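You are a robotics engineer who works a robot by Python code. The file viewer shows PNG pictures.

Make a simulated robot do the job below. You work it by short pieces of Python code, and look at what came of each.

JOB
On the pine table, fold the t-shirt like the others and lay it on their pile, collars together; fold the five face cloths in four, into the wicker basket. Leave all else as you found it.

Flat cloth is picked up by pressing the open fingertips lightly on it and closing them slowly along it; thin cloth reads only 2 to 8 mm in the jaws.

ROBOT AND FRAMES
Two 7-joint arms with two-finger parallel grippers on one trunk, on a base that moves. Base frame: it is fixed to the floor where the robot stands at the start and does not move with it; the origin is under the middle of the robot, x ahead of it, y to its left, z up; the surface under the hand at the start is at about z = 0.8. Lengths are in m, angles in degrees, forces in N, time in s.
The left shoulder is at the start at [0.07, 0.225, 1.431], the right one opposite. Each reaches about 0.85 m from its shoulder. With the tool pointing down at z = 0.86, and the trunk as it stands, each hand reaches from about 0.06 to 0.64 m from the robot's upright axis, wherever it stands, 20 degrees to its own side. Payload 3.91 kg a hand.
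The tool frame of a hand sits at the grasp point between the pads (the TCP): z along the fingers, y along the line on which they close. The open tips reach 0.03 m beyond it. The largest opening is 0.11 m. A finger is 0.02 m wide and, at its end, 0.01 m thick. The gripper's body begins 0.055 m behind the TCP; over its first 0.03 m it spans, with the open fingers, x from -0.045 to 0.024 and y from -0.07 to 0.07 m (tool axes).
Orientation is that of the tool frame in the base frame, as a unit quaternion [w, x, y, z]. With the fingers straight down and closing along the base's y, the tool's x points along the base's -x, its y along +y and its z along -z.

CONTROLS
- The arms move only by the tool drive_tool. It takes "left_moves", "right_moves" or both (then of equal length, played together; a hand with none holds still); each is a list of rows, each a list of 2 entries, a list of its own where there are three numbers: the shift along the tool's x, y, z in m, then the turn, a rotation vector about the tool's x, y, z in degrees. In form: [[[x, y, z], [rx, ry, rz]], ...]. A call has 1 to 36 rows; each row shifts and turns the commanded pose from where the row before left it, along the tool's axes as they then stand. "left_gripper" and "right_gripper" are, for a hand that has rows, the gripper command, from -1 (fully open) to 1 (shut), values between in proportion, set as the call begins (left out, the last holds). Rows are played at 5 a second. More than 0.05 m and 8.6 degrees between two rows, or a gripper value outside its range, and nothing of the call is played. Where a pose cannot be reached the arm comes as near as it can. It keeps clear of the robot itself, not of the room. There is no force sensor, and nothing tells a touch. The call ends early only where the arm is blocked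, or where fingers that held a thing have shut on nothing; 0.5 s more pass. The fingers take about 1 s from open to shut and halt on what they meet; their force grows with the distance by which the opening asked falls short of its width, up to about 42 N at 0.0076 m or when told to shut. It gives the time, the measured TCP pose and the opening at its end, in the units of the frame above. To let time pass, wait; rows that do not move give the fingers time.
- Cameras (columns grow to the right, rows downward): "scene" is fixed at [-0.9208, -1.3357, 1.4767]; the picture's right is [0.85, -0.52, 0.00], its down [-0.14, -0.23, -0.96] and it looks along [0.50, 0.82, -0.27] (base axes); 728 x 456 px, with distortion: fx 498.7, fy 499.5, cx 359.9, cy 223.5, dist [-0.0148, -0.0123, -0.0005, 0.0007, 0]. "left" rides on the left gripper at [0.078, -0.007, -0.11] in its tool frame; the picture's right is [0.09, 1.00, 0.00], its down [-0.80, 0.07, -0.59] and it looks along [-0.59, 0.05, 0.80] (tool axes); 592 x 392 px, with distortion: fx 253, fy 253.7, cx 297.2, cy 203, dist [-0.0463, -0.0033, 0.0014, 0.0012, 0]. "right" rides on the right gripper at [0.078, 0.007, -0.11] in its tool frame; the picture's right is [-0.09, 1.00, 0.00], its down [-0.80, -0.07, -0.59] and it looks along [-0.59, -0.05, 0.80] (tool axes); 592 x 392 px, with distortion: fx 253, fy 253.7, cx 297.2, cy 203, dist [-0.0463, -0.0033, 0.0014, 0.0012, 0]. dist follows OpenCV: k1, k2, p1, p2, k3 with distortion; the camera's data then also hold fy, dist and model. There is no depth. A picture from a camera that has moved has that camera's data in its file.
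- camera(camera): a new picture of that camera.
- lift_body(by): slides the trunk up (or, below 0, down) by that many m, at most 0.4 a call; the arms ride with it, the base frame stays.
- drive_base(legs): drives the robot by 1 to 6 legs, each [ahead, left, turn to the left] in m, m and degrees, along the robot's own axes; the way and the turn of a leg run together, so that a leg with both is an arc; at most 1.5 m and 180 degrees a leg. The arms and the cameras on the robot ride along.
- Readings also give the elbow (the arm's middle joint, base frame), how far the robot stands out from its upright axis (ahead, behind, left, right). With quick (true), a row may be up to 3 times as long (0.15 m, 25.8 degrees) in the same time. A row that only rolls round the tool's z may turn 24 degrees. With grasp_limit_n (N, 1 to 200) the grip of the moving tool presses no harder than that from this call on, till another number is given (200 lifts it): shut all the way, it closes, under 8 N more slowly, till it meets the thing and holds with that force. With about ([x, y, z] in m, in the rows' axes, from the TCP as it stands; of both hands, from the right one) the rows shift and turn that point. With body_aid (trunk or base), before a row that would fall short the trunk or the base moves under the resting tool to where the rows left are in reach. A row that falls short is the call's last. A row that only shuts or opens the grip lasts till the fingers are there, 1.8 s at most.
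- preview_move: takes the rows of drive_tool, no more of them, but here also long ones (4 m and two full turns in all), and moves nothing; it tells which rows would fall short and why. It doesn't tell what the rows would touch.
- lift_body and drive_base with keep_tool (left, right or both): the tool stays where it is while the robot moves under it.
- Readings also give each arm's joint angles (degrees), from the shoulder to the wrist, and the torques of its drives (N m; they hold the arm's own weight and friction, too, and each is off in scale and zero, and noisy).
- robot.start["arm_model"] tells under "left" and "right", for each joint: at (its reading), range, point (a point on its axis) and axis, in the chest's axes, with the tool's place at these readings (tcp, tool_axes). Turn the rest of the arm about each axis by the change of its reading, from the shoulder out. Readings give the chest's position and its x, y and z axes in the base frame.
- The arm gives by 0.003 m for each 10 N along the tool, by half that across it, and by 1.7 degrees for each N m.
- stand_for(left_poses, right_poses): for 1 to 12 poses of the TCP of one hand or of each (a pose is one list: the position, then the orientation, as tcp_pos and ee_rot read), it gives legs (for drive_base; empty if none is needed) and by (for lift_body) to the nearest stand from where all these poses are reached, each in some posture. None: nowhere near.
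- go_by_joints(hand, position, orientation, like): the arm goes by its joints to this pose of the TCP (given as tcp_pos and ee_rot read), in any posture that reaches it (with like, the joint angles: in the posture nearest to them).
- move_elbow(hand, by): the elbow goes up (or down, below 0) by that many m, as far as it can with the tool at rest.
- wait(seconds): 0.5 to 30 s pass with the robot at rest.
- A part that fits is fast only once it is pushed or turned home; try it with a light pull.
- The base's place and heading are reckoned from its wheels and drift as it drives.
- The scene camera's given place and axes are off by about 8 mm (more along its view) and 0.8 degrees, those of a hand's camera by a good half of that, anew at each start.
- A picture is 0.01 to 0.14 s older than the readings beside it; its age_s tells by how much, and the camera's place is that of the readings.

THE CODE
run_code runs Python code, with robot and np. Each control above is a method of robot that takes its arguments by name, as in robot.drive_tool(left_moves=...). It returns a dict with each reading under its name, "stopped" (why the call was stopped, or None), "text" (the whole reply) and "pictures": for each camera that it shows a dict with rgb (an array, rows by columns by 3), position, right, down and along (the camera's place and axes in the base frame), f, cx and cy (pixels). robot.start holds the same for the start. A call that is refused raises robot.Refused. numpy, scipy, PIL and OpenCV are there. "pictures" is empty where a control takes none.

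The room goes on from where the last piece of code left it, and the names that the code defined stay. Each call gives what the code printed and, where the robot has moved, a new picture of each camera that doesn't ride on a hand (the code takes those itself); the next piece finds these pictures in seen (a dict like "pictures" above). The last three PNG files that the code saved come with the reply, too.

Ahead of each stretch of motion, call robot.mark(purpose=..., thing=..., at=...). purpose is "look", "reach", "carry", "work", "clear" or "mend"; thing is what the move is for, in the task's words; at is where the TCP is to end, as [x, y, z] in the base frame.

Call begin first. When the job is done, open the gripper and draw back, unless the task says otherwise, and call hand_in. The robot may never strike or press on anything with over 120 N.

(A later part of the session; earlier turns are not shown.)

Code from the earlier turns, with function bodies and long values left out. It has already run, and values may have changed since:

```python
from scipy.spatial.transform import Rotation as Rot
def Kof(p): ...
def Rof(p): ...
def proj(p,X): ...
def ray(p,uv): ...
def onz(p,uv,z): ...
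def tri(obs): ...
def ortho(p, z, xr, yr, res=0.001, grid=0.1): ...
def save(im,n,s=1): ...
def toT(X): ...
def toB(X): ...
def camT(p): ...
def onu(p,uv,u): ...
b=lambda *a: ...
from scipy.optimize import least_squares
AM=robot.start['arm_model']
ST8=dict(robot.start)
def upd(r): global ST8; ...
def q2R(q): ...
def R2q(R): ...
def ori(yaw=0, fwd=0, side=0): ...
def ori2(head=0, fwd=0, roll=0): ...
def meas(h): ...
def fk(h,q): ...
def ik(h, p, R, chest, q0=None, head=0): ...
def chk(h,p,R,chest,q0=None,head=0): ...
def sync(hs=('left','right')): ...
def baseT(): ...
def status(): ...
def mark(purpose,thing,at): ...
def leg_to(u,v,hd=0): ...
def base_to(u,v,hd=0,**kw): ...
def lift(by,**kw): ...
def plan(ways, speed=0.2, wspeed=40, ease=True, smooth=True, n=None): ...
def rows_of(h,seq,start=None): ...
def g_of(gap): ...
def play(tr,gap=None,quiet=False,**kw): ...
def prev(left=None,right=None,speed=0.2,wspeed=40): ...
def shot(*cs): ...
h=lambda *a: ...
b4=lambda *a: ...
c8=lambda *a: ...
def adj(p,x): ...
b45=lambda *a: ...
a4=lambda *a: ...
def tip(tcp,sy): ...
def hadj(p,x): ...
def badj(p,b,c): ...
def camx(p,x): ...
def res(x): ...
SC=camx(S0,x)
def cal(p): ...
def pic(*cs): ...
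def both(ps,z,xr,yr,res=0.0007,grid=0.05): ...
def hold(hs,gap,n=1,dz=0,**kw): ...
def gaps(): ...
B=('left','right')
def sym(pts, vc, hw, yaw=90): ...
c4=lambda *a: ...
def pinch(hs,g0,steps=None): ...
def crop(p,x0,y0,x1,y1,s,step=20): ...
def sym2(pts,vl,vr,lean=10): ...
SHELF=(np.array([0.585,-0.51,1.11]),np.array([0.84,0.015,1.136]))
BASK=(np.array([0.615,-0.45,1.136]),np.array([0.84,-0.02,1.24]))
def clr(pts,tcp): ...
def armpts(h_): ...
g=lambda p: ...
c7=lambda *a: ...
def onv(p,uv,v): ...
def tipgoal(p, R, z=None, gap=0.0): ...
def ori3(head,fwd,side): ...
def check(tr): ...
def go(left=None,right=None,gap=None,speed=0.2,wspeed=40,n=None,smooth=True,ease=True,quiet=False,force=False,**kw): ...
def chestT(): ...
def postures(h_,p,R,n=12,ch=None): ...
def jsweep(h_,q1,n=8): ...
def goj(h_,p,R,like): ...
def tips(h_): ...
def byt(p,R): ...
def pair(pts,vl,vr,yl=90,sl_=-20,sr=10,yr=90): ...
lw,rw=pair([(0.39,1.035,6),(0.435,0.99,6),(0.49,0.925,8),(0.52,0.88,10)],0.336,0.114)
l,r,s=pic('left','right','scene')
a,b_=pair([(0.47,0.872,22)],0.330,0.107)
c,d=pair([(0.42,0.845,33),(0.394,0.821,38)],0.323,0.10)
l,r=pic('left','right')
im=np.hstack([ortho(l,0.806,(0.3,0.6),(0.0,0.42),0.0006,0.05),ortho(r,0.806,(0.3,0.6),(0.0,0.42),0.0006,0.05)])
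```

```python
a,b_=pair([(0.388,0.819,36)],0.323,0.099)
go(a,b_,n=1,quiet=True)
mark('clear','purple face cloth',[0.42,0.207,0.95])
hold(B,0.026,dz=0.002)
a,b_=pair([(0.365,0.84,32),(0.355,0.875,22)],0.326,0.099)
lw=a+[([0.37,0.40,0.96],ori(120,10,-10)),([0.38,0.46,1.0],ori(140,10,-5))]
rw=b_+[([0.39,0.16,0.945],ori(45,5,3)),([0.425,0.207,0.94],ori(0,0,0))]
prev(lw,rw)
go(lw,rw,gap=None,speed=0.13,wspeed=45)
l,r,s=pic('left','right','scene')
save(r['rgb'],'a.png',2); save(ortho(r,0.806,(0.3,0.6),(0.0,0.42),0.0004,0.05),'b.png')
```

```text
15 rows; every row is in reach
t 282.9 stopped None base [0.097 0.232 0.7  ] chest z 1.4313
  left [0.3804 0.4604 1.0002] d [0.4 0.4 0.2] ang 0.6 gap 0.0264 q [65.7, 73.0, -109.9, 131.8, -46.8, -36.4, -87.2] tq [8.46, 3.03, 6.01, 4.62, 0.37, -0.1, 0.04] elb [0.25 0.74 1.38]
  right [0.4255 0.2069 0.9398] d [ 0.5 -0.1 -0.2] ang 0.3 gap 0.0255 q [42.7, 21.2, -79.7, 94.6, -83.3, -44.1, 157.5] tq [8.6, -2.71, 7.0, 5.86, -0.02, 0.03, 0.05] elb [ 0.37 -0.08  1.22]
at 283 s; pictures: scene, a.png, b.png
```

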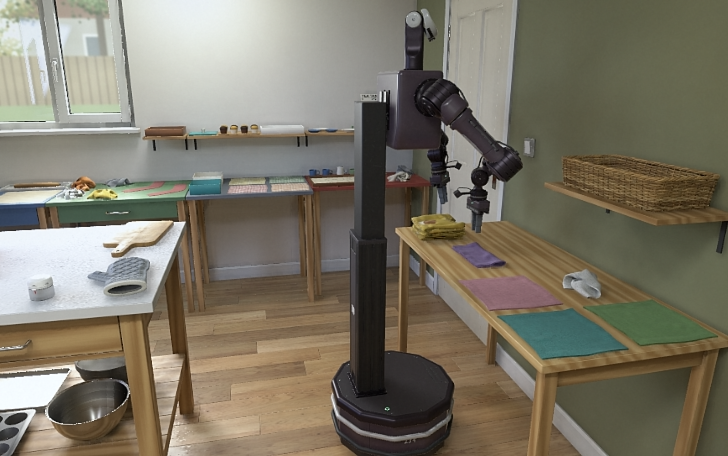

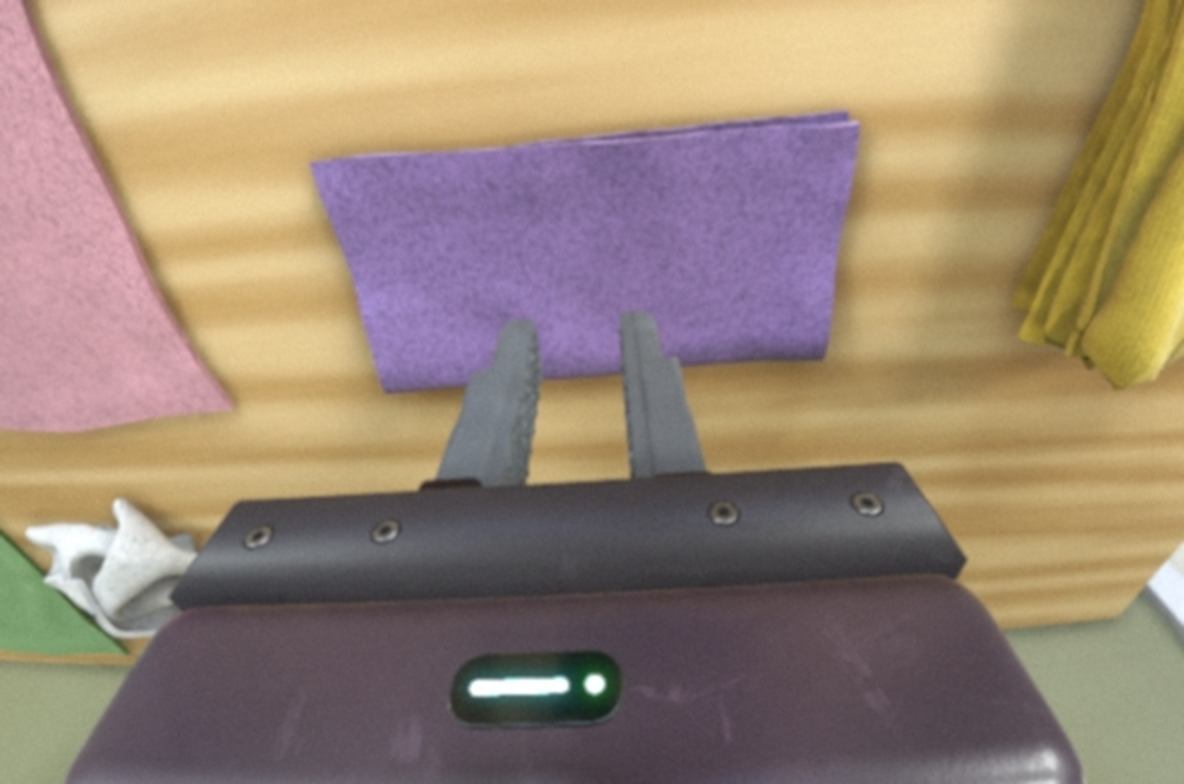

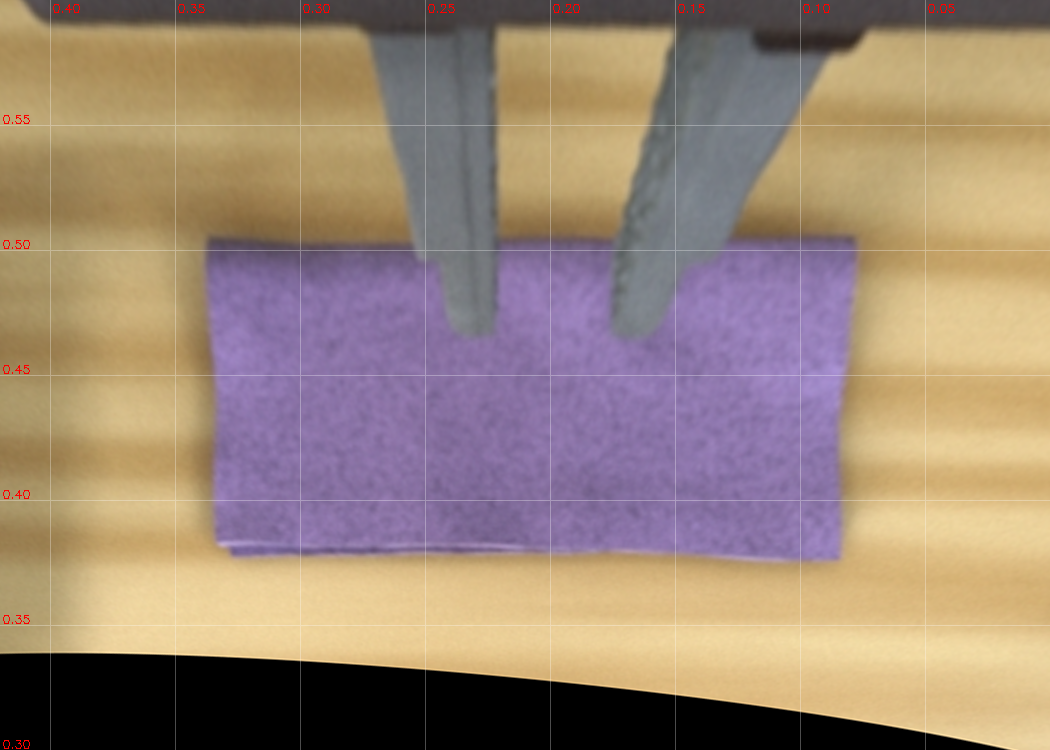

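```python
for z in (1.23,1.24): print(z,onz(SC,[[561.5,157],[612,154],[663,178],[719.5,174.5]],z))
print(onz(SC,[[563,184],[651,211],[708,206]],1.135))
for p,R in [([0.60,0.0,1.39],ori(0,30)),([0.71,-0.14,1.385],ori(0,22)),([0.715,-0.2,1.30],ori(0,10)),([0.72,-0.10,1.20],ori(0,0))]:
    print(p); postures('right',p,R,8)
```

```text
1.23 [[ 0.6204 -0.0238  1.23  ]
 [ 0.8448  0.0012  1.23  ]
 [ 0.65   -0.443   1.23  ]
 [ 0.8508 -0.4342  1.23  ]]
1.24 [[ 0.5774 -0.0858  1.24  ]
 [ 0.7927 -0.0618  1.24  ]
 [ 0.6058 -0.4881  1.24  ]
 [ 0.7985 -0.4797  1.24  ]]
[[ 0.6337 -0.0295  1.135 ]
 [ 0.6402 -0.4298  1.135 ]
 [ 0.8479 -0.419   1.135 ]]
[0.6, 0.0, 1.39]
[ 139.   56. -110.  117.  -82.    7.  150.] elbow [ 0.3  -0.23  1.56] clr 0.152
[0.71, -0.14, 1.385]
[ 129.   50. -115.   73.  -82.   14.  113.] elbow [ 0.34 -0.21  1.56] clr 0.145
[ 129.   50. -115.   73.  -82.   14.  113.] elbow [ 0.34 -0.21  1.56] clr 0.145
[0.715, -0.2, 1.3]
[ 119.   43. -123.   54.  -82.   23.   99.] elbow [ 0.38 -0.18  1.53] clr 0.06
[ 119.   43. -123.   54.  -82.   23.   99.] elbow [ 0.38 -0.18  1.53] clr 0.06
[0.72, -0.1, 1.2]
[ 104.   32. -118.   50.  -82.   22.  108.] elbow [ 0.43 -0.13  1.49] clr 0.0
at 283 s; pictures: none, as the robot has not moved
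```

```python
status()
```

```text
t 282.9 stopped None base [0.097 0.232 0.7  ] chest z 1.4313
  left [0.3804 0.4604 1.0002] d [0.4 0.4 0.2] ang 0.6 gap 0.0264 q [65.7, 73.0, -109.9, 131.8, -46.8, -36.4, -87.2] tq [8.46, 3.03, 6.01, 4.62, 0.37, -0.1, 0.04] elb [0.25 0.74 1.38]
  right [0.4255 0.2069 0.9398] d [ 0.5 -0.1 -0.2] ang 0.3 gap 0.0255 q [42.7, 21.2, -79.7, 94.6, -83.3, -44.1, 157.5] tq [8.6, -2.71, 7.0, 5.86, -0.02, 0.03, 0.05] elb [ 0.37 -0.08  1.22]
at 283 s; pictures: none, as the robot has not moved
```

```python
pl,pr,ps=pic('left','right','scene')
save(ps['rgb'],'s.png',2); save(pr['rgb'],'r.png',2); save(pl['rgb'],'l.png',2)
print(SHELF,BASK)
print(AM['right']['range'],AM['left']['range'])
```

```text
(array([ 0.585, -0.51 ,  1.11 ]), array([0.84 , 0.015, 1.136])) (array([ 0.615, -0.45 ,  1.136]), array([ 0.84, -0.02,  1.24]))
[[-66.0, 170.0], [-23.0, 147.0], [-147.0, 147.0], [2.0, 144.0], [-84.0, 84.0], [-115.0, 115.0], [-172.0, 172.0]] [[-66.0, 170.0], [-23.0, 147.0], [-147.0, 147.0], [2.0, 144.0], [-84.0, 84.0], [-115.0, 115.0], [-172.0, 172.0]]
at 283 s; pictures: s.png, r.png, l.png
```

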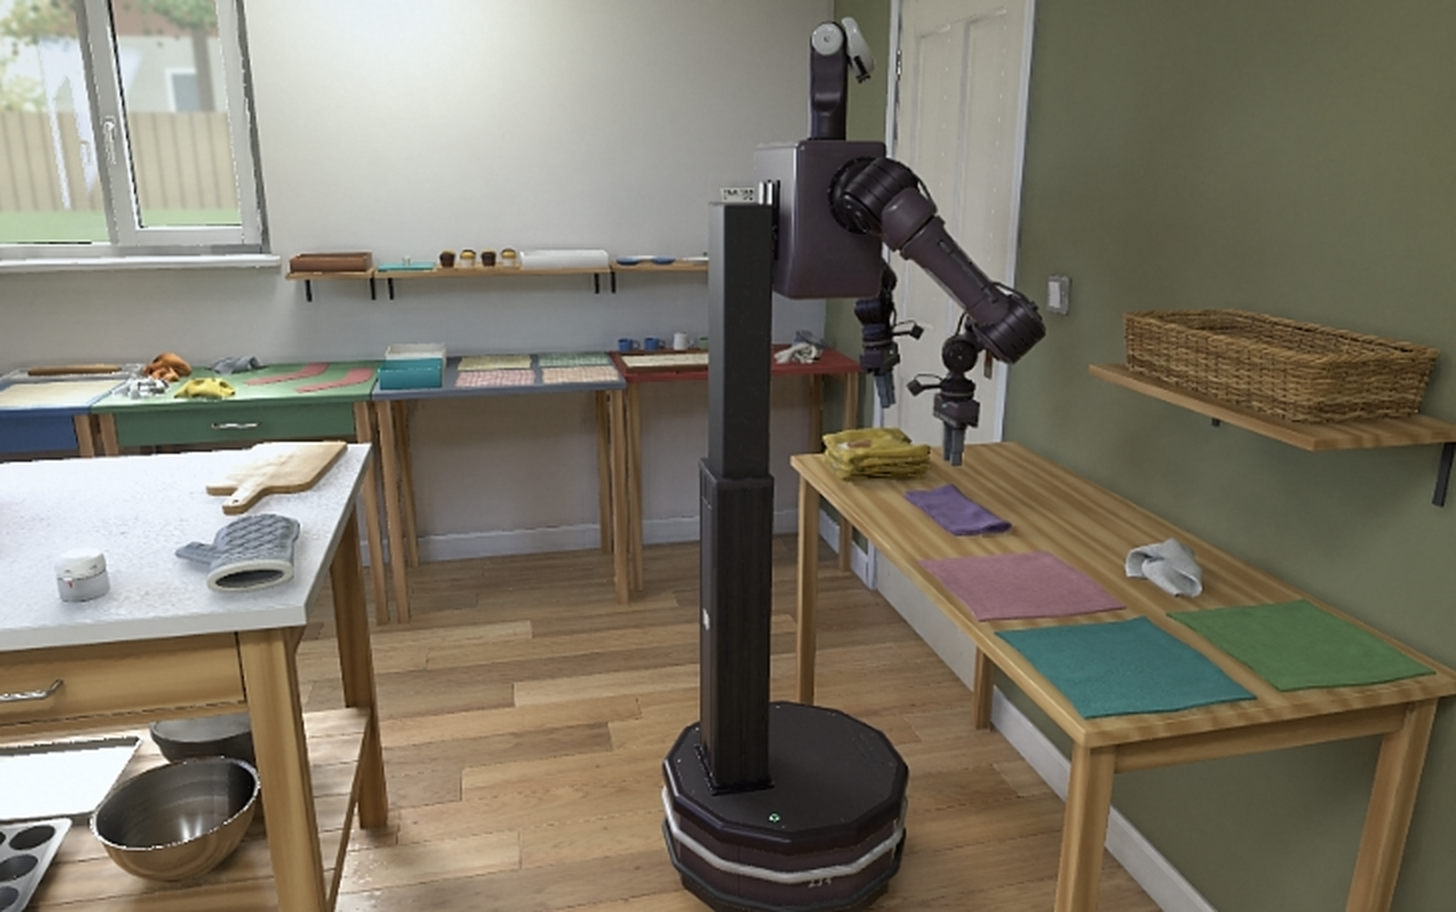

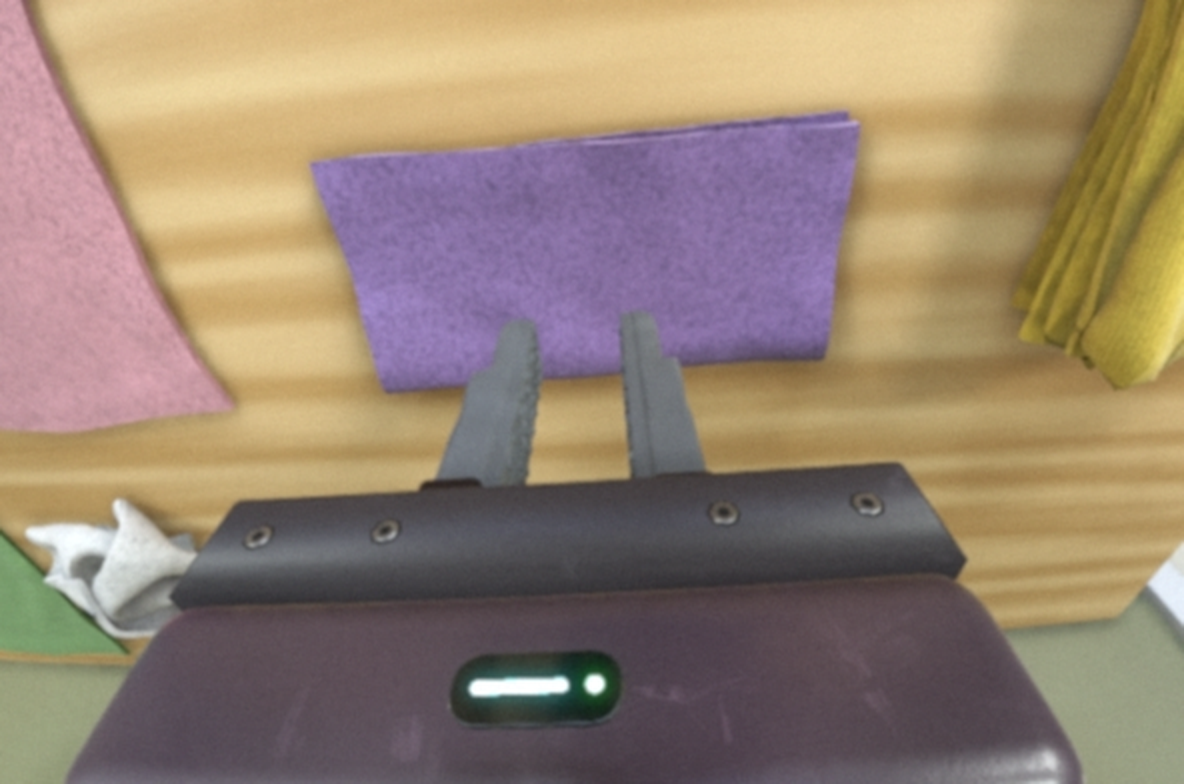

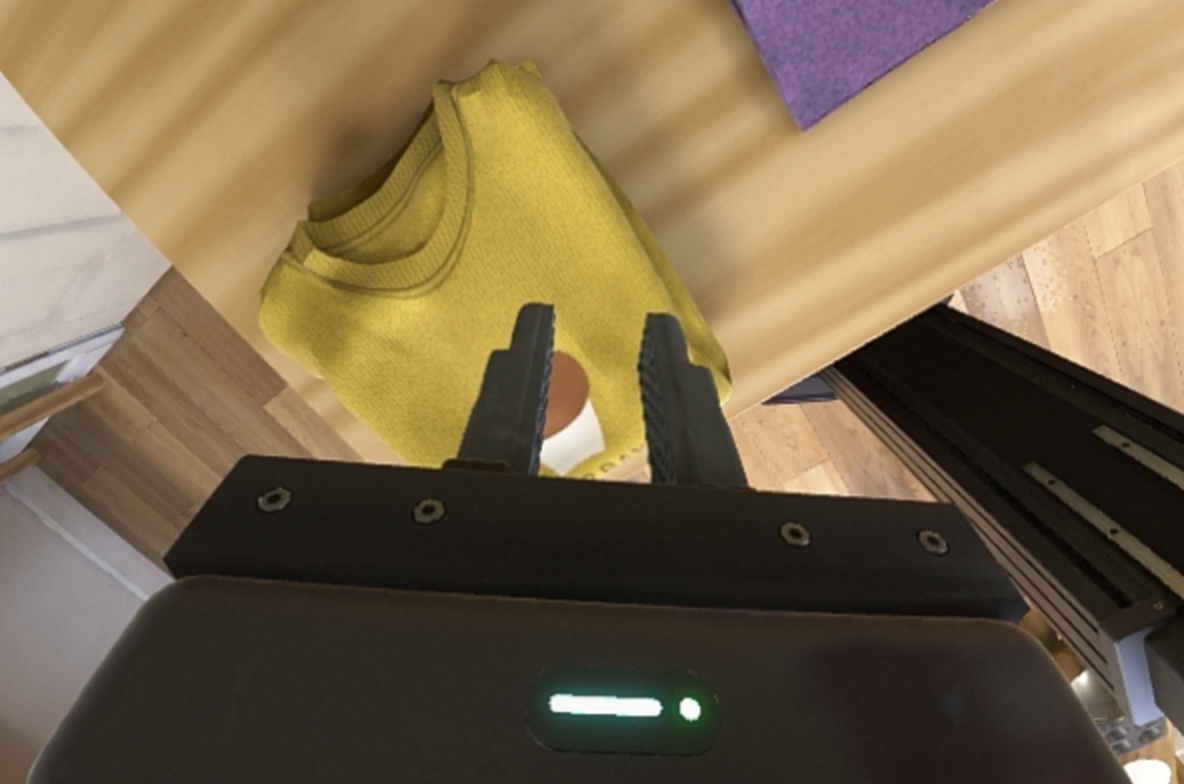

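```python
for uv in [(312/2,163/2),(858/2,122/2),(826/2,358/2),(386/2,392/2)]:
    print(np.round(onz(pr,uv,0.804),4))
ch=np.array([0.10,-0.22,1.431])+ (chestT()-np.array([*baseT()[:2],1.431]))
print(chestT(),ch)
for name,tp,R in [('cross',(0.60,-0.10,1.38),ori(0,0,45)),('over',(0.72,-0.07,1.37),ori(0,0,40)),('touch',(0.72,-0.07,1.25),ori(0,0,30)),('end',(0.72,-0.18,1.17),ori(0,0,35)),('end2',(0.72,-0.31,1.17),ori(0,0,35))]:
    p,R=byt(tp,R); print(name); postures('right',p,R,ch=ch)
prev(right=[([0.44,0.208,0.83],ori(0,0,0))])
```

```text
[[0.377  0.0846 0.804 ]]
[[0.3829 0.3341 0.804 ]]
[[0.5059 0.34   0.804 ]]
[[0.5065 0.0778 0.804 ]]
[0.1025 0.2351 1.4313] [ 0.1057 -0.2168  1.4313]
cross
[ 88.  17. -55.  84. -82.  11. 161.] elbow [ 0.47 -0.51  1.43] clr 0.162
[ 88.  17. -55.  84. -82.  11. 161.] elbow [ 0.47 -0.51  1.43] clr 0.162
[ 88.  17. -55.  84. -82.  11. 161.] elbow [ 0.47 -0.51  1.43] clr 0.162
[ 126.   25. -112.   94.  -27.   38. -170.] elbow [ 0.41 -0.55  1.59] clr 0.162
[ 126.   25. -112.   94.  -27.   38. -170.] elbow [ 0.41 -0.55  1.59] clr 0.162
[ 126.   25. -112.   94.  -27.   38. -170.] elbow [ 0.41 -0.55  1.59] clr 0.162
over
[108. -11. -89.  21. -79.  41. 134.] elbow [ 0.45 -0.36  1.52] clr 0.153
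[109.  -9. -91.  27. -75.  43. 139.] elbow [ 0.45 -0.37  1.53] clr 0.153
[109.  -7. -93.  29. -73.  44. 141.] elbow [ 0.45 -0.38  1.53] clr 0.153
[ 123.    0. -130.   56.   -9.   58. -163.] elbow [ 0.43 -0.43  1.58] clr 0.153
touch
[ 79. -21.  16.  18. -78. -81.  95.] elbow [ 0.45 -0.34  1.4 ] clr 0.036
[ 99. -17. -92.  18. -78.  31. 131.] elbow [ 0.45 -0.33  1.47] clr 0.036
[ 99. -14. -95.  24. -74.  33. 136.] elbow [ 0.46 -0.35  1.48] clr 0.036
[ 116.   -7. -137.   54.  -13.   53. -167.] elbow [ 0.45 -0.39  1.55] clr 0.036
end
[ 76.  11. -59.  47. -82.   0. 121.] elbow [ 0.47 -0.48  1.37] clr 0.0
[ 76.  11. -59.  47. -82.   0. 121.] elbow [ 0.47 -0.48  1.37] clr 0.0
[ 76.  11. -59.  47. -82.   0. 121.] elbow [ 0.47 -0.48  1.37] clr 0.0
[ 76.  11. -59.  47. -82.   0. 121.] elbow [ 0.47 -0.48  1.37] clr 0.0
end2
[ 79.  29. -69.  55. -82.  15. 117.] elbow [ 0.45 -0.56  1.39] clr 0.0
[ 79.  29. -69.  55. -82.  15. 117.] elbow [ 0.45 -0.56  1.39] clr 0.0
[ 79.  29. -69.  55. -82.  15. 117.] elbow [ 0.45 -0.56  1.39] clr 0.0
[ 79.  29. -69.  55. -82.  15. 117.] elbow [ 0.45 -0.56  1.39] clr 0.0
3 rows; every row is in reach
at 283 s; pictures: scene
```

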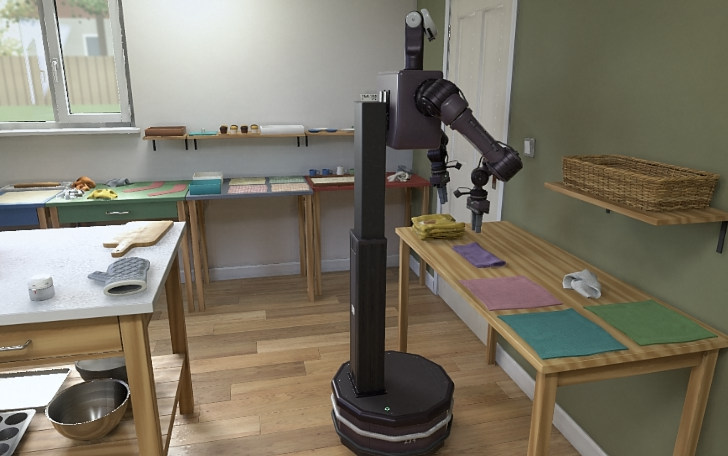

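```python
m=AM['right']
for k in m: print(k,m[k])
p,R=byt((0.72,-0.18,1.17),ori(0,0,35))
q,e,a,pts=ik('right',p,R,ch,[76,11,-59,47,-82,0,121]); print(np.round(pts,3),p)
```

```text
at [-9.96, 4.59, -24.46, 105.93, -0.62, -95.07, 25.44]
range [[-66.0, 170.0], [-23.0, 147.0], [-147.0, 147.0], [2.0, 144.0], [-84.0, 84.0], [-115.0, 115.0], [-172.0, 172.0]]
point [[0.0668, -0.1554, 0.0003], [0.0668, -0.2254, 0.0003], [0.0515, -0.2326, -0.0881], [0.0336, -0.241, -0.2981], [0.2928, -0.121, -0.2928], [0.3602, -0.0888, -0.2861], [0.3603, -0.0889, -0.3411]]
axis [[0.0, -1.0, -0.0003], [-0.9853, 0.0, 0.1708], [-0.1703, -0.0797, -0.9822], [0.4204, -0.9074, 0.0008], [0.0808, 0.0366, -0.9961], [0.4301, -0.9028, 0.0017], [0.0011, -0.0014, -1.0]]
slides [False, False, False, False, False, False, False]
tcp [0.3604, -0.0891, -0.4761]
tool_axes [[-1.0, -0.0006, -0.0011], [-0.0006, 1.0, -0.0014], [0.0011, -0.0014, -1.0]]
[[ 0.172 -0.372  1.432]
 [ 0.172 -0.442  1.432]
 [ 0.259 -0.457  1.411]
 [ 0.466 -0.474  1.373]
 [ 0.72  -0.349  1.412]
 [ 0.72  -0.306  1.35 ]
 [ 0.72  -0.275  1.305]] [ 0.72   -0.1972  1.1946]
at 283 s; pictures: none, as the robot has not moved
```

```python
def ik_el(h,p,R,chest,ez,q0,head=0):
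    m=AM[h]; lo,hi=np.array(m['range']).T
    C=Rot.from_euler('z',head,degrees=True).as_matrix()
    pc=C.T@(np.array(p)-chest); Rc=C.T@R
    def f(q):
        a,b,pts=fk(h,q); return np.r_[(a-pc)*100,Rot.from_matrix(b@Rc.T).as_rotvec()*20,(pts[3][2]+chest[2]-ez)*3]
    s=least_squares(f,np.array(q0,float))
    a,b,pts=fk(h,s.x); return s.x,np.linalg.norm(a-pc),pts@C.T+chest
def scan(h,tp,R,ch,ezs=(1.25,1.3,1.35,1.4,1.45,1.5),q0=(70,15,-60,70,-60,-20,110),head=0):
    p,R=byt(tp,R); q=np.array(q0,float)
    for ez in ezs:
        q,e,pts=ik_el(h,p,R,np.array(ch),ez,q,head)
        P_=np.r_[pts[3:7]]; print('   ez %.2f'%pts[3][2],'err %.3f'%e,np.round(q),'clr',clr(pts,p)[:3])
for chh in ([0.106,-0.217,1.431],[0.16,-0.217,1.431]):
  print('chest',chh)
  for name,tp,R in [('cross',(0.60,-0.15,1.38),ori(0,25,40)),('touch',(0.72,-0.07,1.25),ori(0,10,30)),('end',(0.72,-0.18,1.17),ori(0,8,38))]:
    print(name); scan('right',tp,R,chh)
```

```text
chest [0.106, -0.217, 1.431]
cross
   ez 1.32 err 0.000 [  64.  -12.  -12.   99. -132.  -47.  180.] clr [0.189 0.312 0.268]
   ez 1.32 err 0.000 [  64.  -12.  -12.   99. -132.  -47.  180.] clr [0.189 0.312 0.268]
   ez 1.35 err 0.000 [  66.  -36.    7.   93. -178.  -59.  212.] clr [0.239 0.312 0.268]
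   ez 1.40 err 0.000 [  72.  -59.   28.   98. -224.  -49.  245.] clr [0.32  0.312 0.268]
   ez 1.45 err 0.000 [  94.  -71.   60.  102. -243.  -38.  252.] clr [0.365 0.312 0.268]
   ez 1.50 err 0.000 [ 132.  -73.  106.  105. -256.  -28.  253.] clr [0.384 0.312 0.268]
touch
   ez 1.28 err 0.000 [ 48. -35.  -0.  67.   1. -98.  25.] clr [0.145 0.162 0.151]
   ez 1.30 err 0.000 [ 53. -35.  -7.  61.  44. -98. -10.] clr [0.164 0.184 0.151]
   ez 1.35 err 0.000 [ 65. -38.   1.  46.  78. -93. -43.] clr [0.189 0.198 0.151]
   ez 1.40 err 0.000 [ 77. -45.  32.  39.  87. -71. -61.] clr [0.223 0.198 0.151]
   ez 1.45 err 0.000 [ 94. -48.  76.  40.  86. -39. -73.] clr [0.253 0.198 0.151]
   ez 1.50 err 0.000 [110. -46. 119.  46.  78.  -9. -85.] clr [0.265 0.198 0.151]
end
   ez 1.27 err 0.000 [ 54.  -7.   1.  53. -96. -58. 108.] clr [0.075 0.097 0.059]
   ez 1.30 err 0.000 [  59.  -22.   40.   43. -110.  -96.  104.] clr [0.053 0.053 0.059]
   ez 1.35 err 0.000 [  72.  -16.   63.   12. -131. -123.  122.] clr [0.041 0.041 0.059]
   ez 1.35 err 0.000 [  74.  -13.   73.    2. -131. -134.  121.] clr [0.036 0.036 0.059]
   ez 1.36 err 0.000 [  74.  -13.   72.    2. -131. -134.  121.] clr [0.036 0.036 0.059]
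   ez 1.36 err 0.000 [  74.  -13.   72.    2. -131. -134.  121.] clr [0.036 0.036 0.059]
chest [0.16, -0.217, 1.431]
cross
   ez 1.32 err 0.000 [  62.  -17.  -14.  111. -143.  -42.  196.] clr [0.147 0.312 0.268]
   ez 1.32 err 0.000 [  62.  -17.  -14.  111. -143.  -42.  196.] clr [0.147 0.312 0.268]
   ez 1.35 err 0.000 [  71.    8.  -31.  116. -111.  -26.  187.] clr [0.151 0.312 0.268]
   ez 1.40 err 0.000 [ 81.  21. -44. 118. -94. -17. 187.] clr [0.209 0.312 0.268]
   ez 1.45 err 0.000 [ 92.  29. -57. 120. -82. -10. 189.] clr [0.27  0.312 0.268]
   ez 1.50 err 0.000 [104.  34. -71. 122. -70.  -4. 192.] clr [0.322 0.312 0.268]
touch
   ez 1.33 err 0.000 [  64.  -19.  -12.   54. -105.  -64.  137.] clr [0.135 0.198 0.151]
   ez 1.33 err 0.000 [  64.  -19.  -12.   54. -105.  -64.  137.] clr [0.135 0.198 0.151]
   ez 1.35 err 0.000 [  68.  -30.   14.   42. -123.  -90.  145.] clr [0.144 0.186 0.151]
   ez 1.40 err 0.000 [  79.  -30.   29.   20. -143. -106.  163.] clr [0.169 0.18  0.151]
   ez 1.44 err 0.000 [  88.  -24.   51.   -8. -139. -130.  157.] clr [0.153 0.153 0.151]
   ez 1.44 err 0.000 [  88.  -24.   51.   -8. -139. -130.  158.] clr [0.153 0.153 0.151]
end
   ez 1.25 err 0.000 [ 49.   7. -23.  76. -94. -34. 127.] clr [0.077 0.102 0.059]
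   ez 1.30 err 0.000 [ 60.  21. -48.  81. -78. -13. 134.] clr [0.11  0.102 0.059]
   ez 1.35 err 0.000 [ 71.  28. -67.  84. -67.  -1. 141.] clr [0.139 0.102 0.059]
   ez 1.40 err 0.000 [ 83.  31. -85.  87. -55.   8. 149.] clr [0.161 0.102 0.059]
   ez 1.45 err 0.000 [  95.   30. -103.   89.  -42.   15.  158.] clr [0.161 0.102 0.059]
   ez 1.50 err 0.000 [ 106.   27. -120.   91.  -27.   20.  168.] clr [0.157 0.102 0.059]
at 283 s; pictures: none, as the robot has not moved
```

```python
Rp=ori(180,15,0)
pg=tipgoal((0.448,0.209),Rp,0.8015,0.05); print(pg)
way=[([0.43,0.208,0.91],ori(90,8,0)),(pg+[-0.004,0,0.03],Rp)]
prev(right=way+[(pg,Rp)])
mark('reach','purple face cloth',pg)
go(right=way,gap=0.05,wspeed=42)
pr=pic('right'); save(pr['rgb'],'r.png',2)
go(right=[(pg,Rp)],speed=0.06)
print(tips('right'))
```

```text
[0.4402 0.209  0.8331]
24 rows; every row is in reach
t 288.0 stopped None base [0.097 0.232 0.7  ] chest z 1.4318
  left [0.3805 0.4605 1.0005] d [0.5 0.5 0.5] ang 0.6 gap 0.0264 q [65.7, 73.0, -109.9, 131.8, -46.7, -36.5, -87.1] tq [7.72, 2.88, 5.77, 4.56, 0.34, -0.04, 0.06] elb [0.26 0.74 1.38]
  right [0.4368 0.2091 0.863 ] d [ 0.6  0.1 -0.1] ang 0.5 gap 0.0506 q [66.3, 8.5, -128.6, 90.1, -45.2, -38.3, -9.3] tq [10.07, -3.17, 7.11, 3.2, 0.0, -0.15, 0.07] elb [ 0.44 -0.02  1.3 ]
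t 289.0 stopped None base [0.097 0.232 0.7  ] chest z 1.4325
  left [0.3794 0.4601 1.0008] d [-0.6  0.1  0.8] ang 0.5 gap 0.0264 q [65.6, 72.9, -109.9, 131.6, -46.6, -36.5, -87.2] tq [7.72, 2.93, 5.78, 4.1, 0.43, 0.07, 0.01] elb [0.26 0.74 1.38]
  right [0.4404 0.2095 0.8371] d [0.1 0.5 4. ] ang 0.6 gap 0.0506 q [61.1, 9.0, -126.7, 83.8, -41.7, -38.7, -16.5] tq [7.9, -1.44, 4.75, 1.59, 0.34, 0.38, -0.02] elb [ 0.43 -0.02  1.28]
[0.448  0.209  0.8041]
at 289 s; pictures: scene, r.png
```

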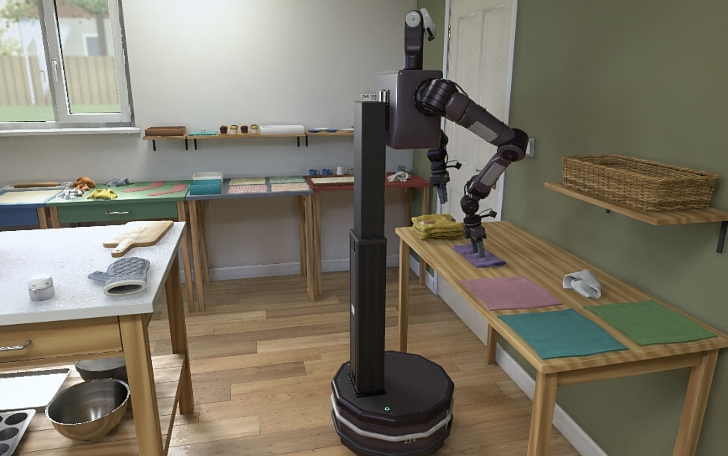

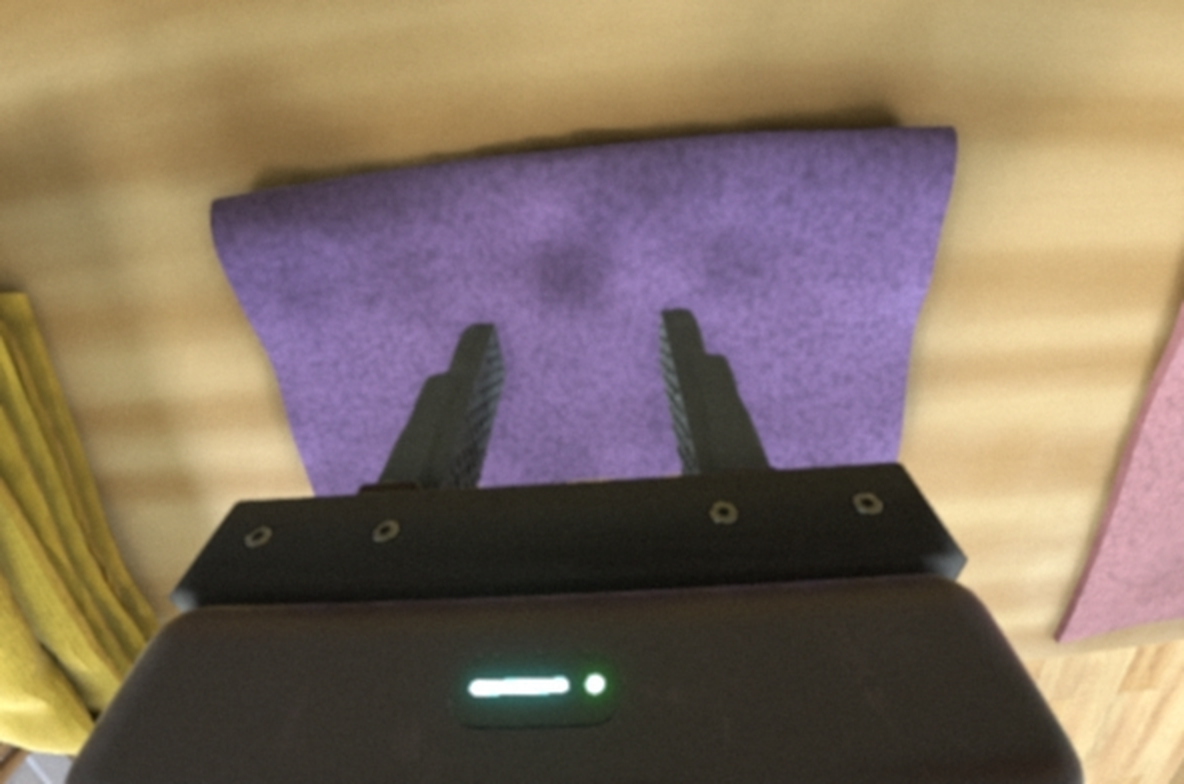

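```python
mark('work','purple face cloth',pg)
hold(['right'],0.04,dz=0.0015); hold(['right'],0.028); hold(['right'],0.016); gaps()
hold(['right'],0.0); status()
pr,ps=pic('right','scene'); save(pr['rgb'],'r.png',2); save(crop(ps,420,200,540,290,8),'s.png')
```

```text
t 291.8 stopped None base [0.097 0.232 0.7  ] chest z 1.4321
  left [0.3804 0.4603 1.0005] d [0.4 0.3 0.5] ang 0.6 gap 0.0264 q [65.7, 72.9, -109.9, 131.6, -46.7, -36.4, -87.2] tq [8.1, 3.83, 5.73, 4.61, 0.44, -0.04, 0.02] elb [0.26 0.74 1.38]
  right [0.4408 0.2097 0.8376] d [0.6 0.7 3. ] ang 0.2 gap 0.0088 q [61.3, 9.2, -126.9, 84.4, -41.2, -39.2, -16.7] tq [7.86, -1.41, 4.66, 2.35, 0.01, 0.18, 0.05] elb [ 0.43 -0.02  1.28]
at 292 s; pictures: scene, r.png, s.png
```

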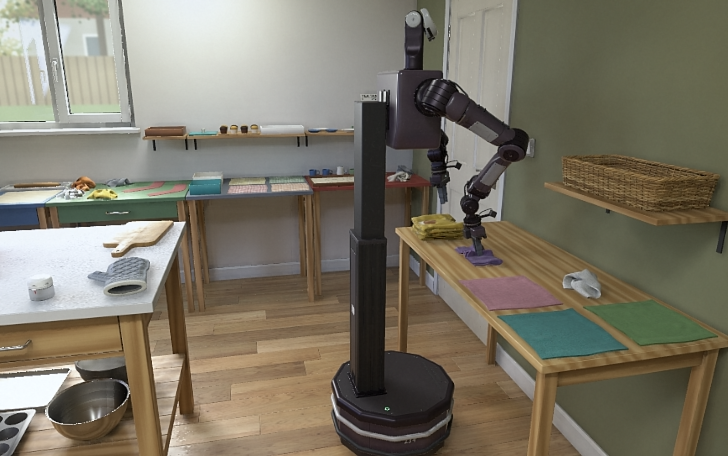

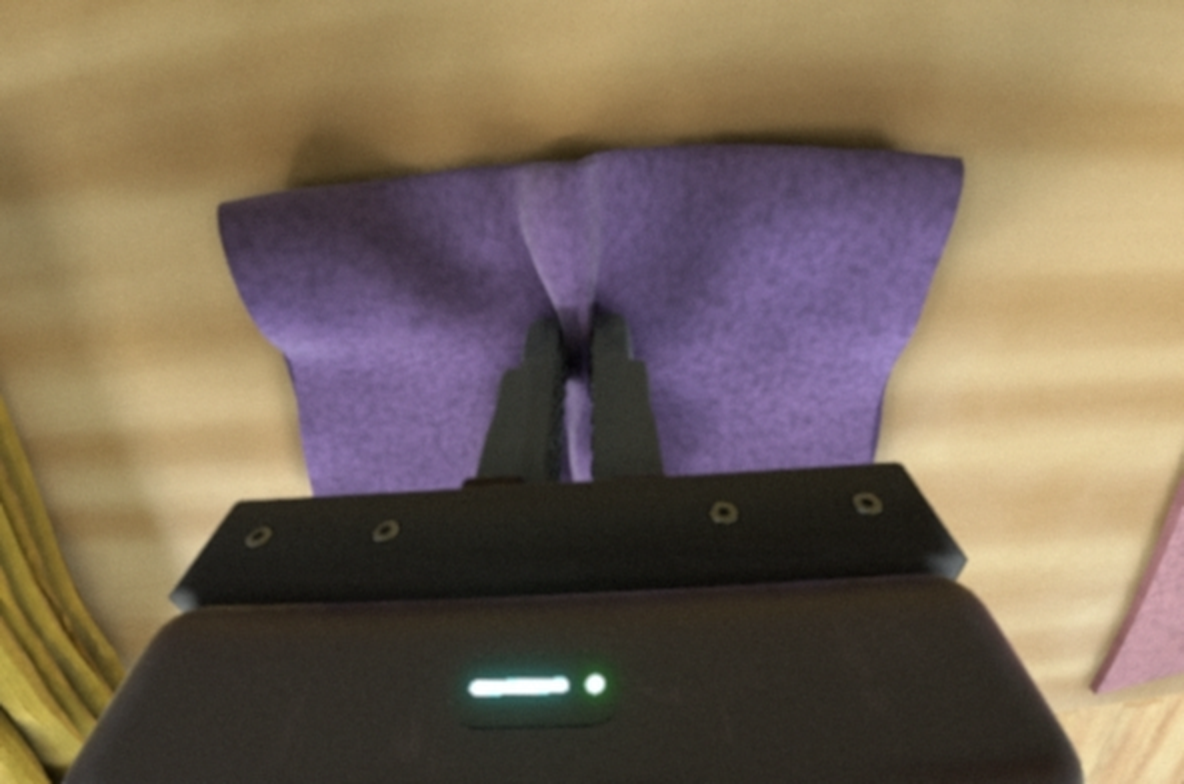

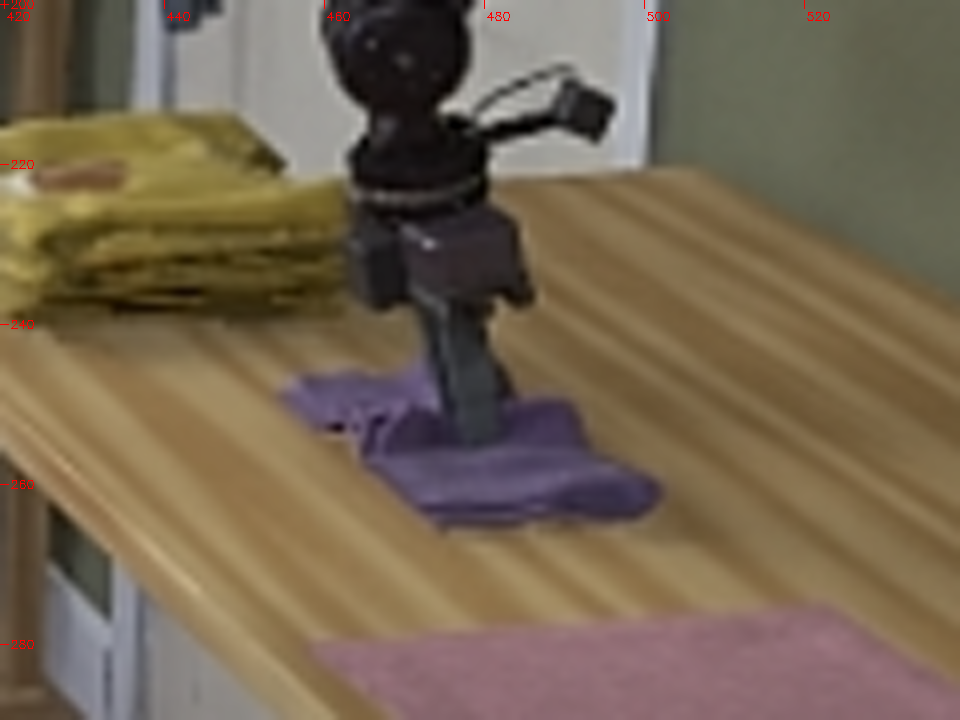

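```python
mark('carry','purple face cloth',(0.72,-0.18,1.19))
go(right=[byt((0.448,0.209,0.88),Rp),byt((0.44,0.209,1.0),Rp)],speed=0.12)
pl,pr,ps=pic('left','right','scene'); save(pr['rgb'],'r.png',2); save(crop(ps,420,150,540,290,7),'s.png'); save(pl['rgb'],'l.png',2)
```

```text
t 294.5 stopped None base [0.097 0.232 0.7  ] chest z 1.4313
  left [0.3806 0.4603 1.0006] d [0.6 0.3 0.6] ang 0.6 gap 0.0264 q [65.8, 73.0, -109.8, 131.9, -46.8, -36.5, -87.1] tq [7.67, 3.66, 5.71, 4.43, 0.44, -0.02, 0.04] elb [0.25 0.74 1.38]
  right [0.433  0.2096 1.0288] d [ 0.7  0.6 -0.2] ang 0.2 gap 0.0084 q [83.2, 14.0, -114.6, 116.4, -72.5, -32.2, 13.0] tq [9.99, -0.89, 8.39, 1.79, -0.08, -0.29, -0.03] elb [ 0.46 -0.04  1.39]
at 295 s; pictures: scene, r.png, s.png, l.png
```

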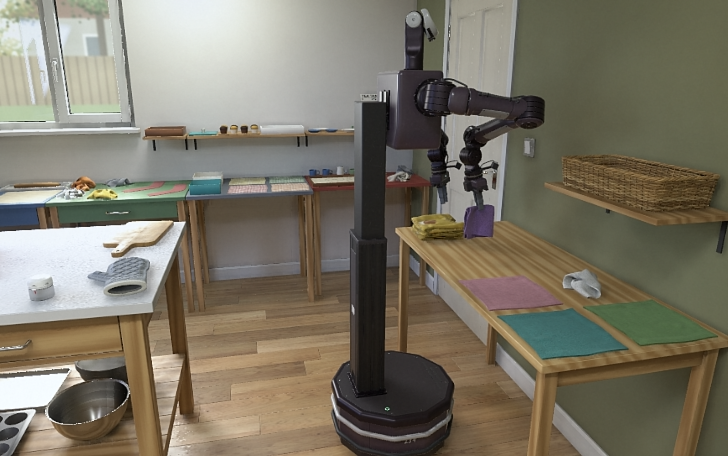

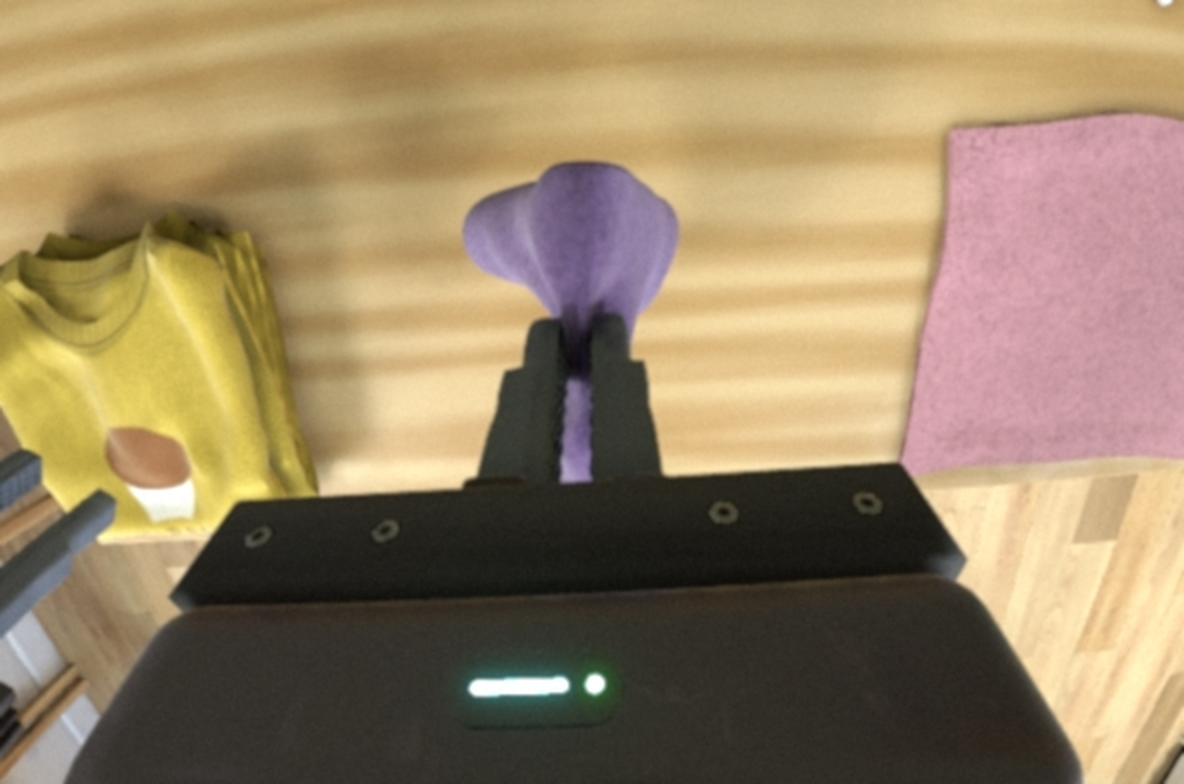

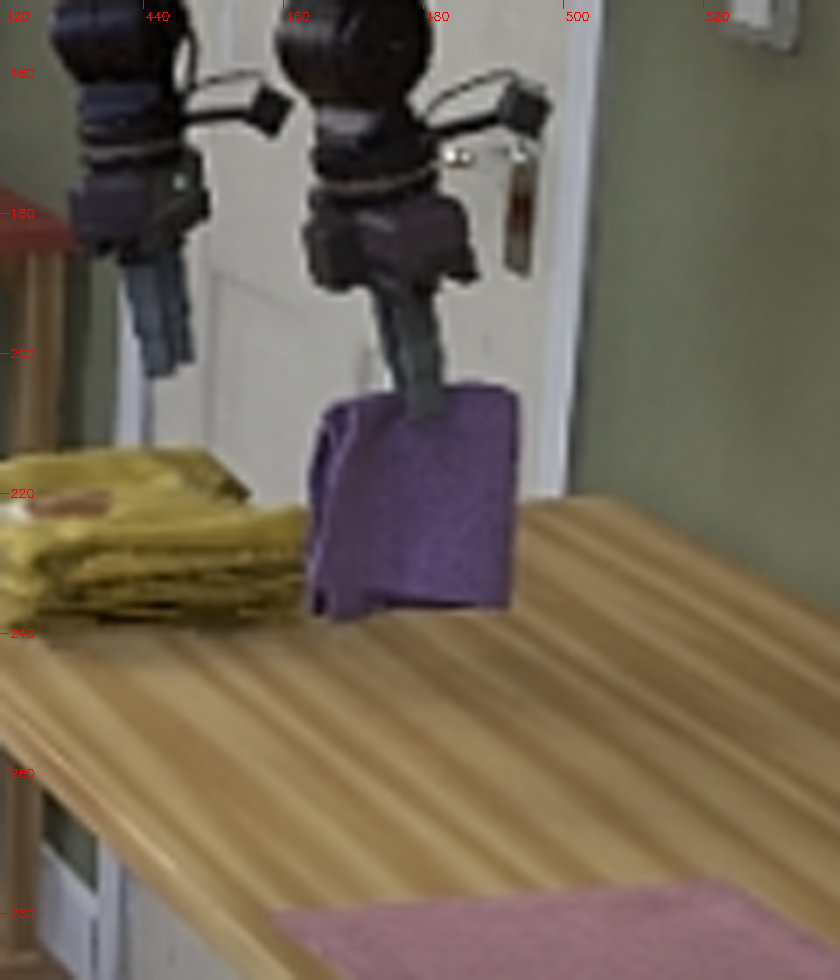

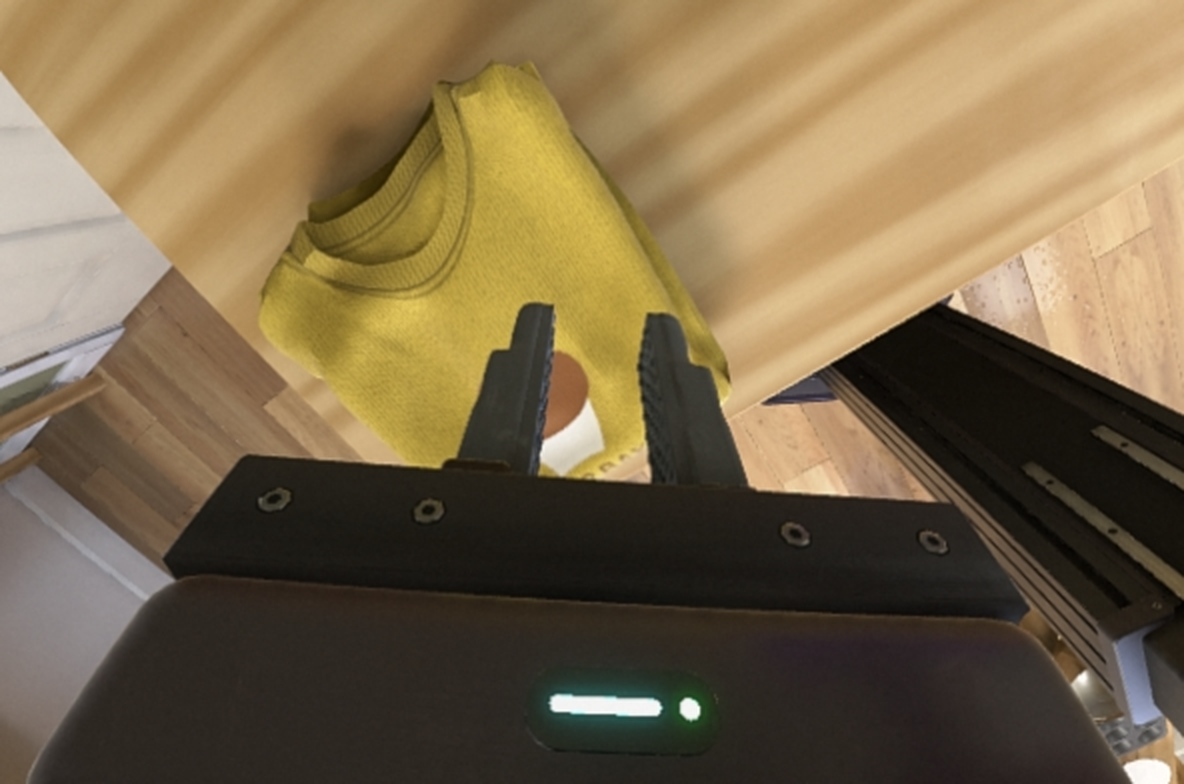

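```python
off=np.array([-0.043,0.432,0])
def W(pts,off=np.zeros(3),yaw=180): return [byt(np.array(p)+off,ori(yaw,f,s)) for p,f,s in pts]
up=[((0.50,-0.20,1.15),25,15),((0.56,-0.17,1.39),38,28)]
inn=[((0.66,-0.11,1.385),28,28),((0.725,-0.08,1.35),18,25),((0.725,-0.08,1.25),15,25),((0.725,-0.13,1.21),15,32),((0.725,-0.185,1.17),15,38)]
prev(right=W(up,off)); prev(right=W(up+inn,off))
q=np.array(ST8['right_joint angles'])
for p,R in W(up+inn,off):
    q=chk('right',p,R,chestT(),q,baseT()[2])
print(ST8.keys())
```

```text
10 rows; every row is in reach
24 rows; every row is in reach
right [0.444 0.225 1.176] err 0.000 0.0 [  97.   25. -100.  136.  -77.  -29.   24.] elbow [ 0.45 -0.09  1.46] wrist [0.36 0.18 1.34]
right [0.499 0.251 1.411] err 0.000 0.0 [120.  31. -75. 131. -82.  -6.  27.] elbow [ 0.4  -0.12  1.57] wrist [0.38 0.18 1.54]
right [0.603 0.31  1.408] err 0.000 0.0 [114.  21. -83. 101. -72.  -1.   3.] elbow [ 0.43 -0.08  1.55] wrist [0.51 0.23 1.56]
right [0.673 0.34  1.376] err 0.000 0.0 [112.   9. -90.  73. -70.  12. -14.] elbow [ 0.45 -0.01  1.55] wrist [0.61 0.26 1.54]
right [0.674 0.34  1.276] err 0.000 0.0 [103.  10. -94.  76. -63.   7. -16.] elbow [ 0.46 -0.02  1.5 ] wrist [0.63 0.26 1.44]
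right [0.674 0.287 1.235] err 0.000 0.0 [ 95.  24. -94.  87. -53.   4. -20.] elbow [ 0.45 -0.09  1.46] wrist [0.63 0.19 1.39]
right [0.674 0.229 1.193] err 0.000 0.0 [ 89.  37. -96.  93. -44.   6. -27.] elbow [ 0.43 -0.15  1.43] wrist [0.63 0.12 1.34]
dict_keys(['stopped', 'text', 't', 'left_tcp_pos', 'left_ee_rot', 'left_finger_gap', 'left_joint angles', 'left_joint torques', 'left_elbow', 'right_tcp_pos', 'right_ee_rot', 'right_finger_gap', 'right_joint angles', 'right_joint torques', 'right_elbow', 'trunk travel left (down, up)', 'robot x, y, heading', 'stands out', 'chest position', 'chest axes', 'pictures', 'arm_model', 'left hand out of reach, approached as far as the arm can', "left joints allow a turn about the tool's z of", "right joints allow a turn about the tool's z of", 'stopped in row 7 (right hand)', 'right hand out of reach, approached as far as the arm can'])
at 295 s; pictures: scene
```

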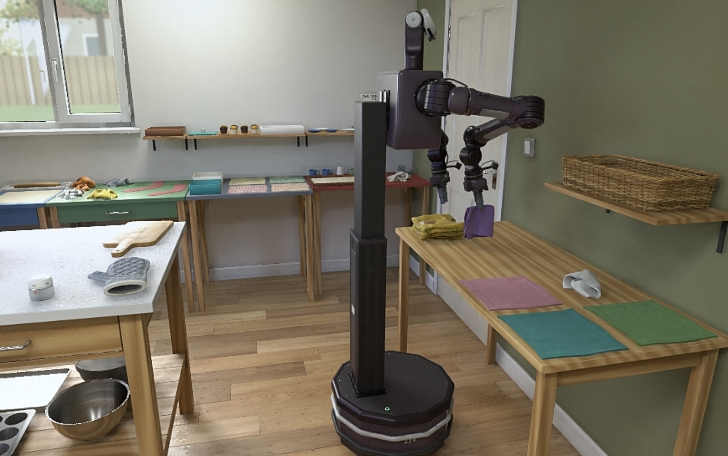

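```python
up=[((0.56,-0.175,1.17),22,13),((0.66,-0.115,1.41),27,25)]
prev(right=W(up+inn[1:],off))
go(right=W(up,off),speed=0.2)
print(ST8['stands out'])
ps=pic('scene'); save(crop(ps,400,30,640,270,4),'s.png')
```

```text
22 rows; every row is in reach
t 298.2 stopped None base [0.097 0.232 0.7  ] chest z 1.4319
  left [0.3805 0.4603 1.0005] d [0.5 0.3 0.5] ang 0.6 gap 0.0264 q [65.7, 73.0, -109.9, 131.8, -46.7, -36.5, -87.2] tq [7.87, 3.76, 5.75, 4.33, 0.44, 0.01, 0.02] elb [0.25 0.74 1.38]
  right [0.6059 0.3069 1.4335] d [ 2.5  1.2 -0.7] ang 0.4 gap 0.0079 q [124.4, 19.3, -89.2, 97.1, -70.4, 9.0, 3.1] tq [11.2, 2.92, 9.49, -5.3, 1.06, -0.54, 0.12] elb [ 0.41 -0.07  1.6 ]
[0.54, 0.26, 0.58, 0.36]
at 298 s; pictures: scene, s.png
```

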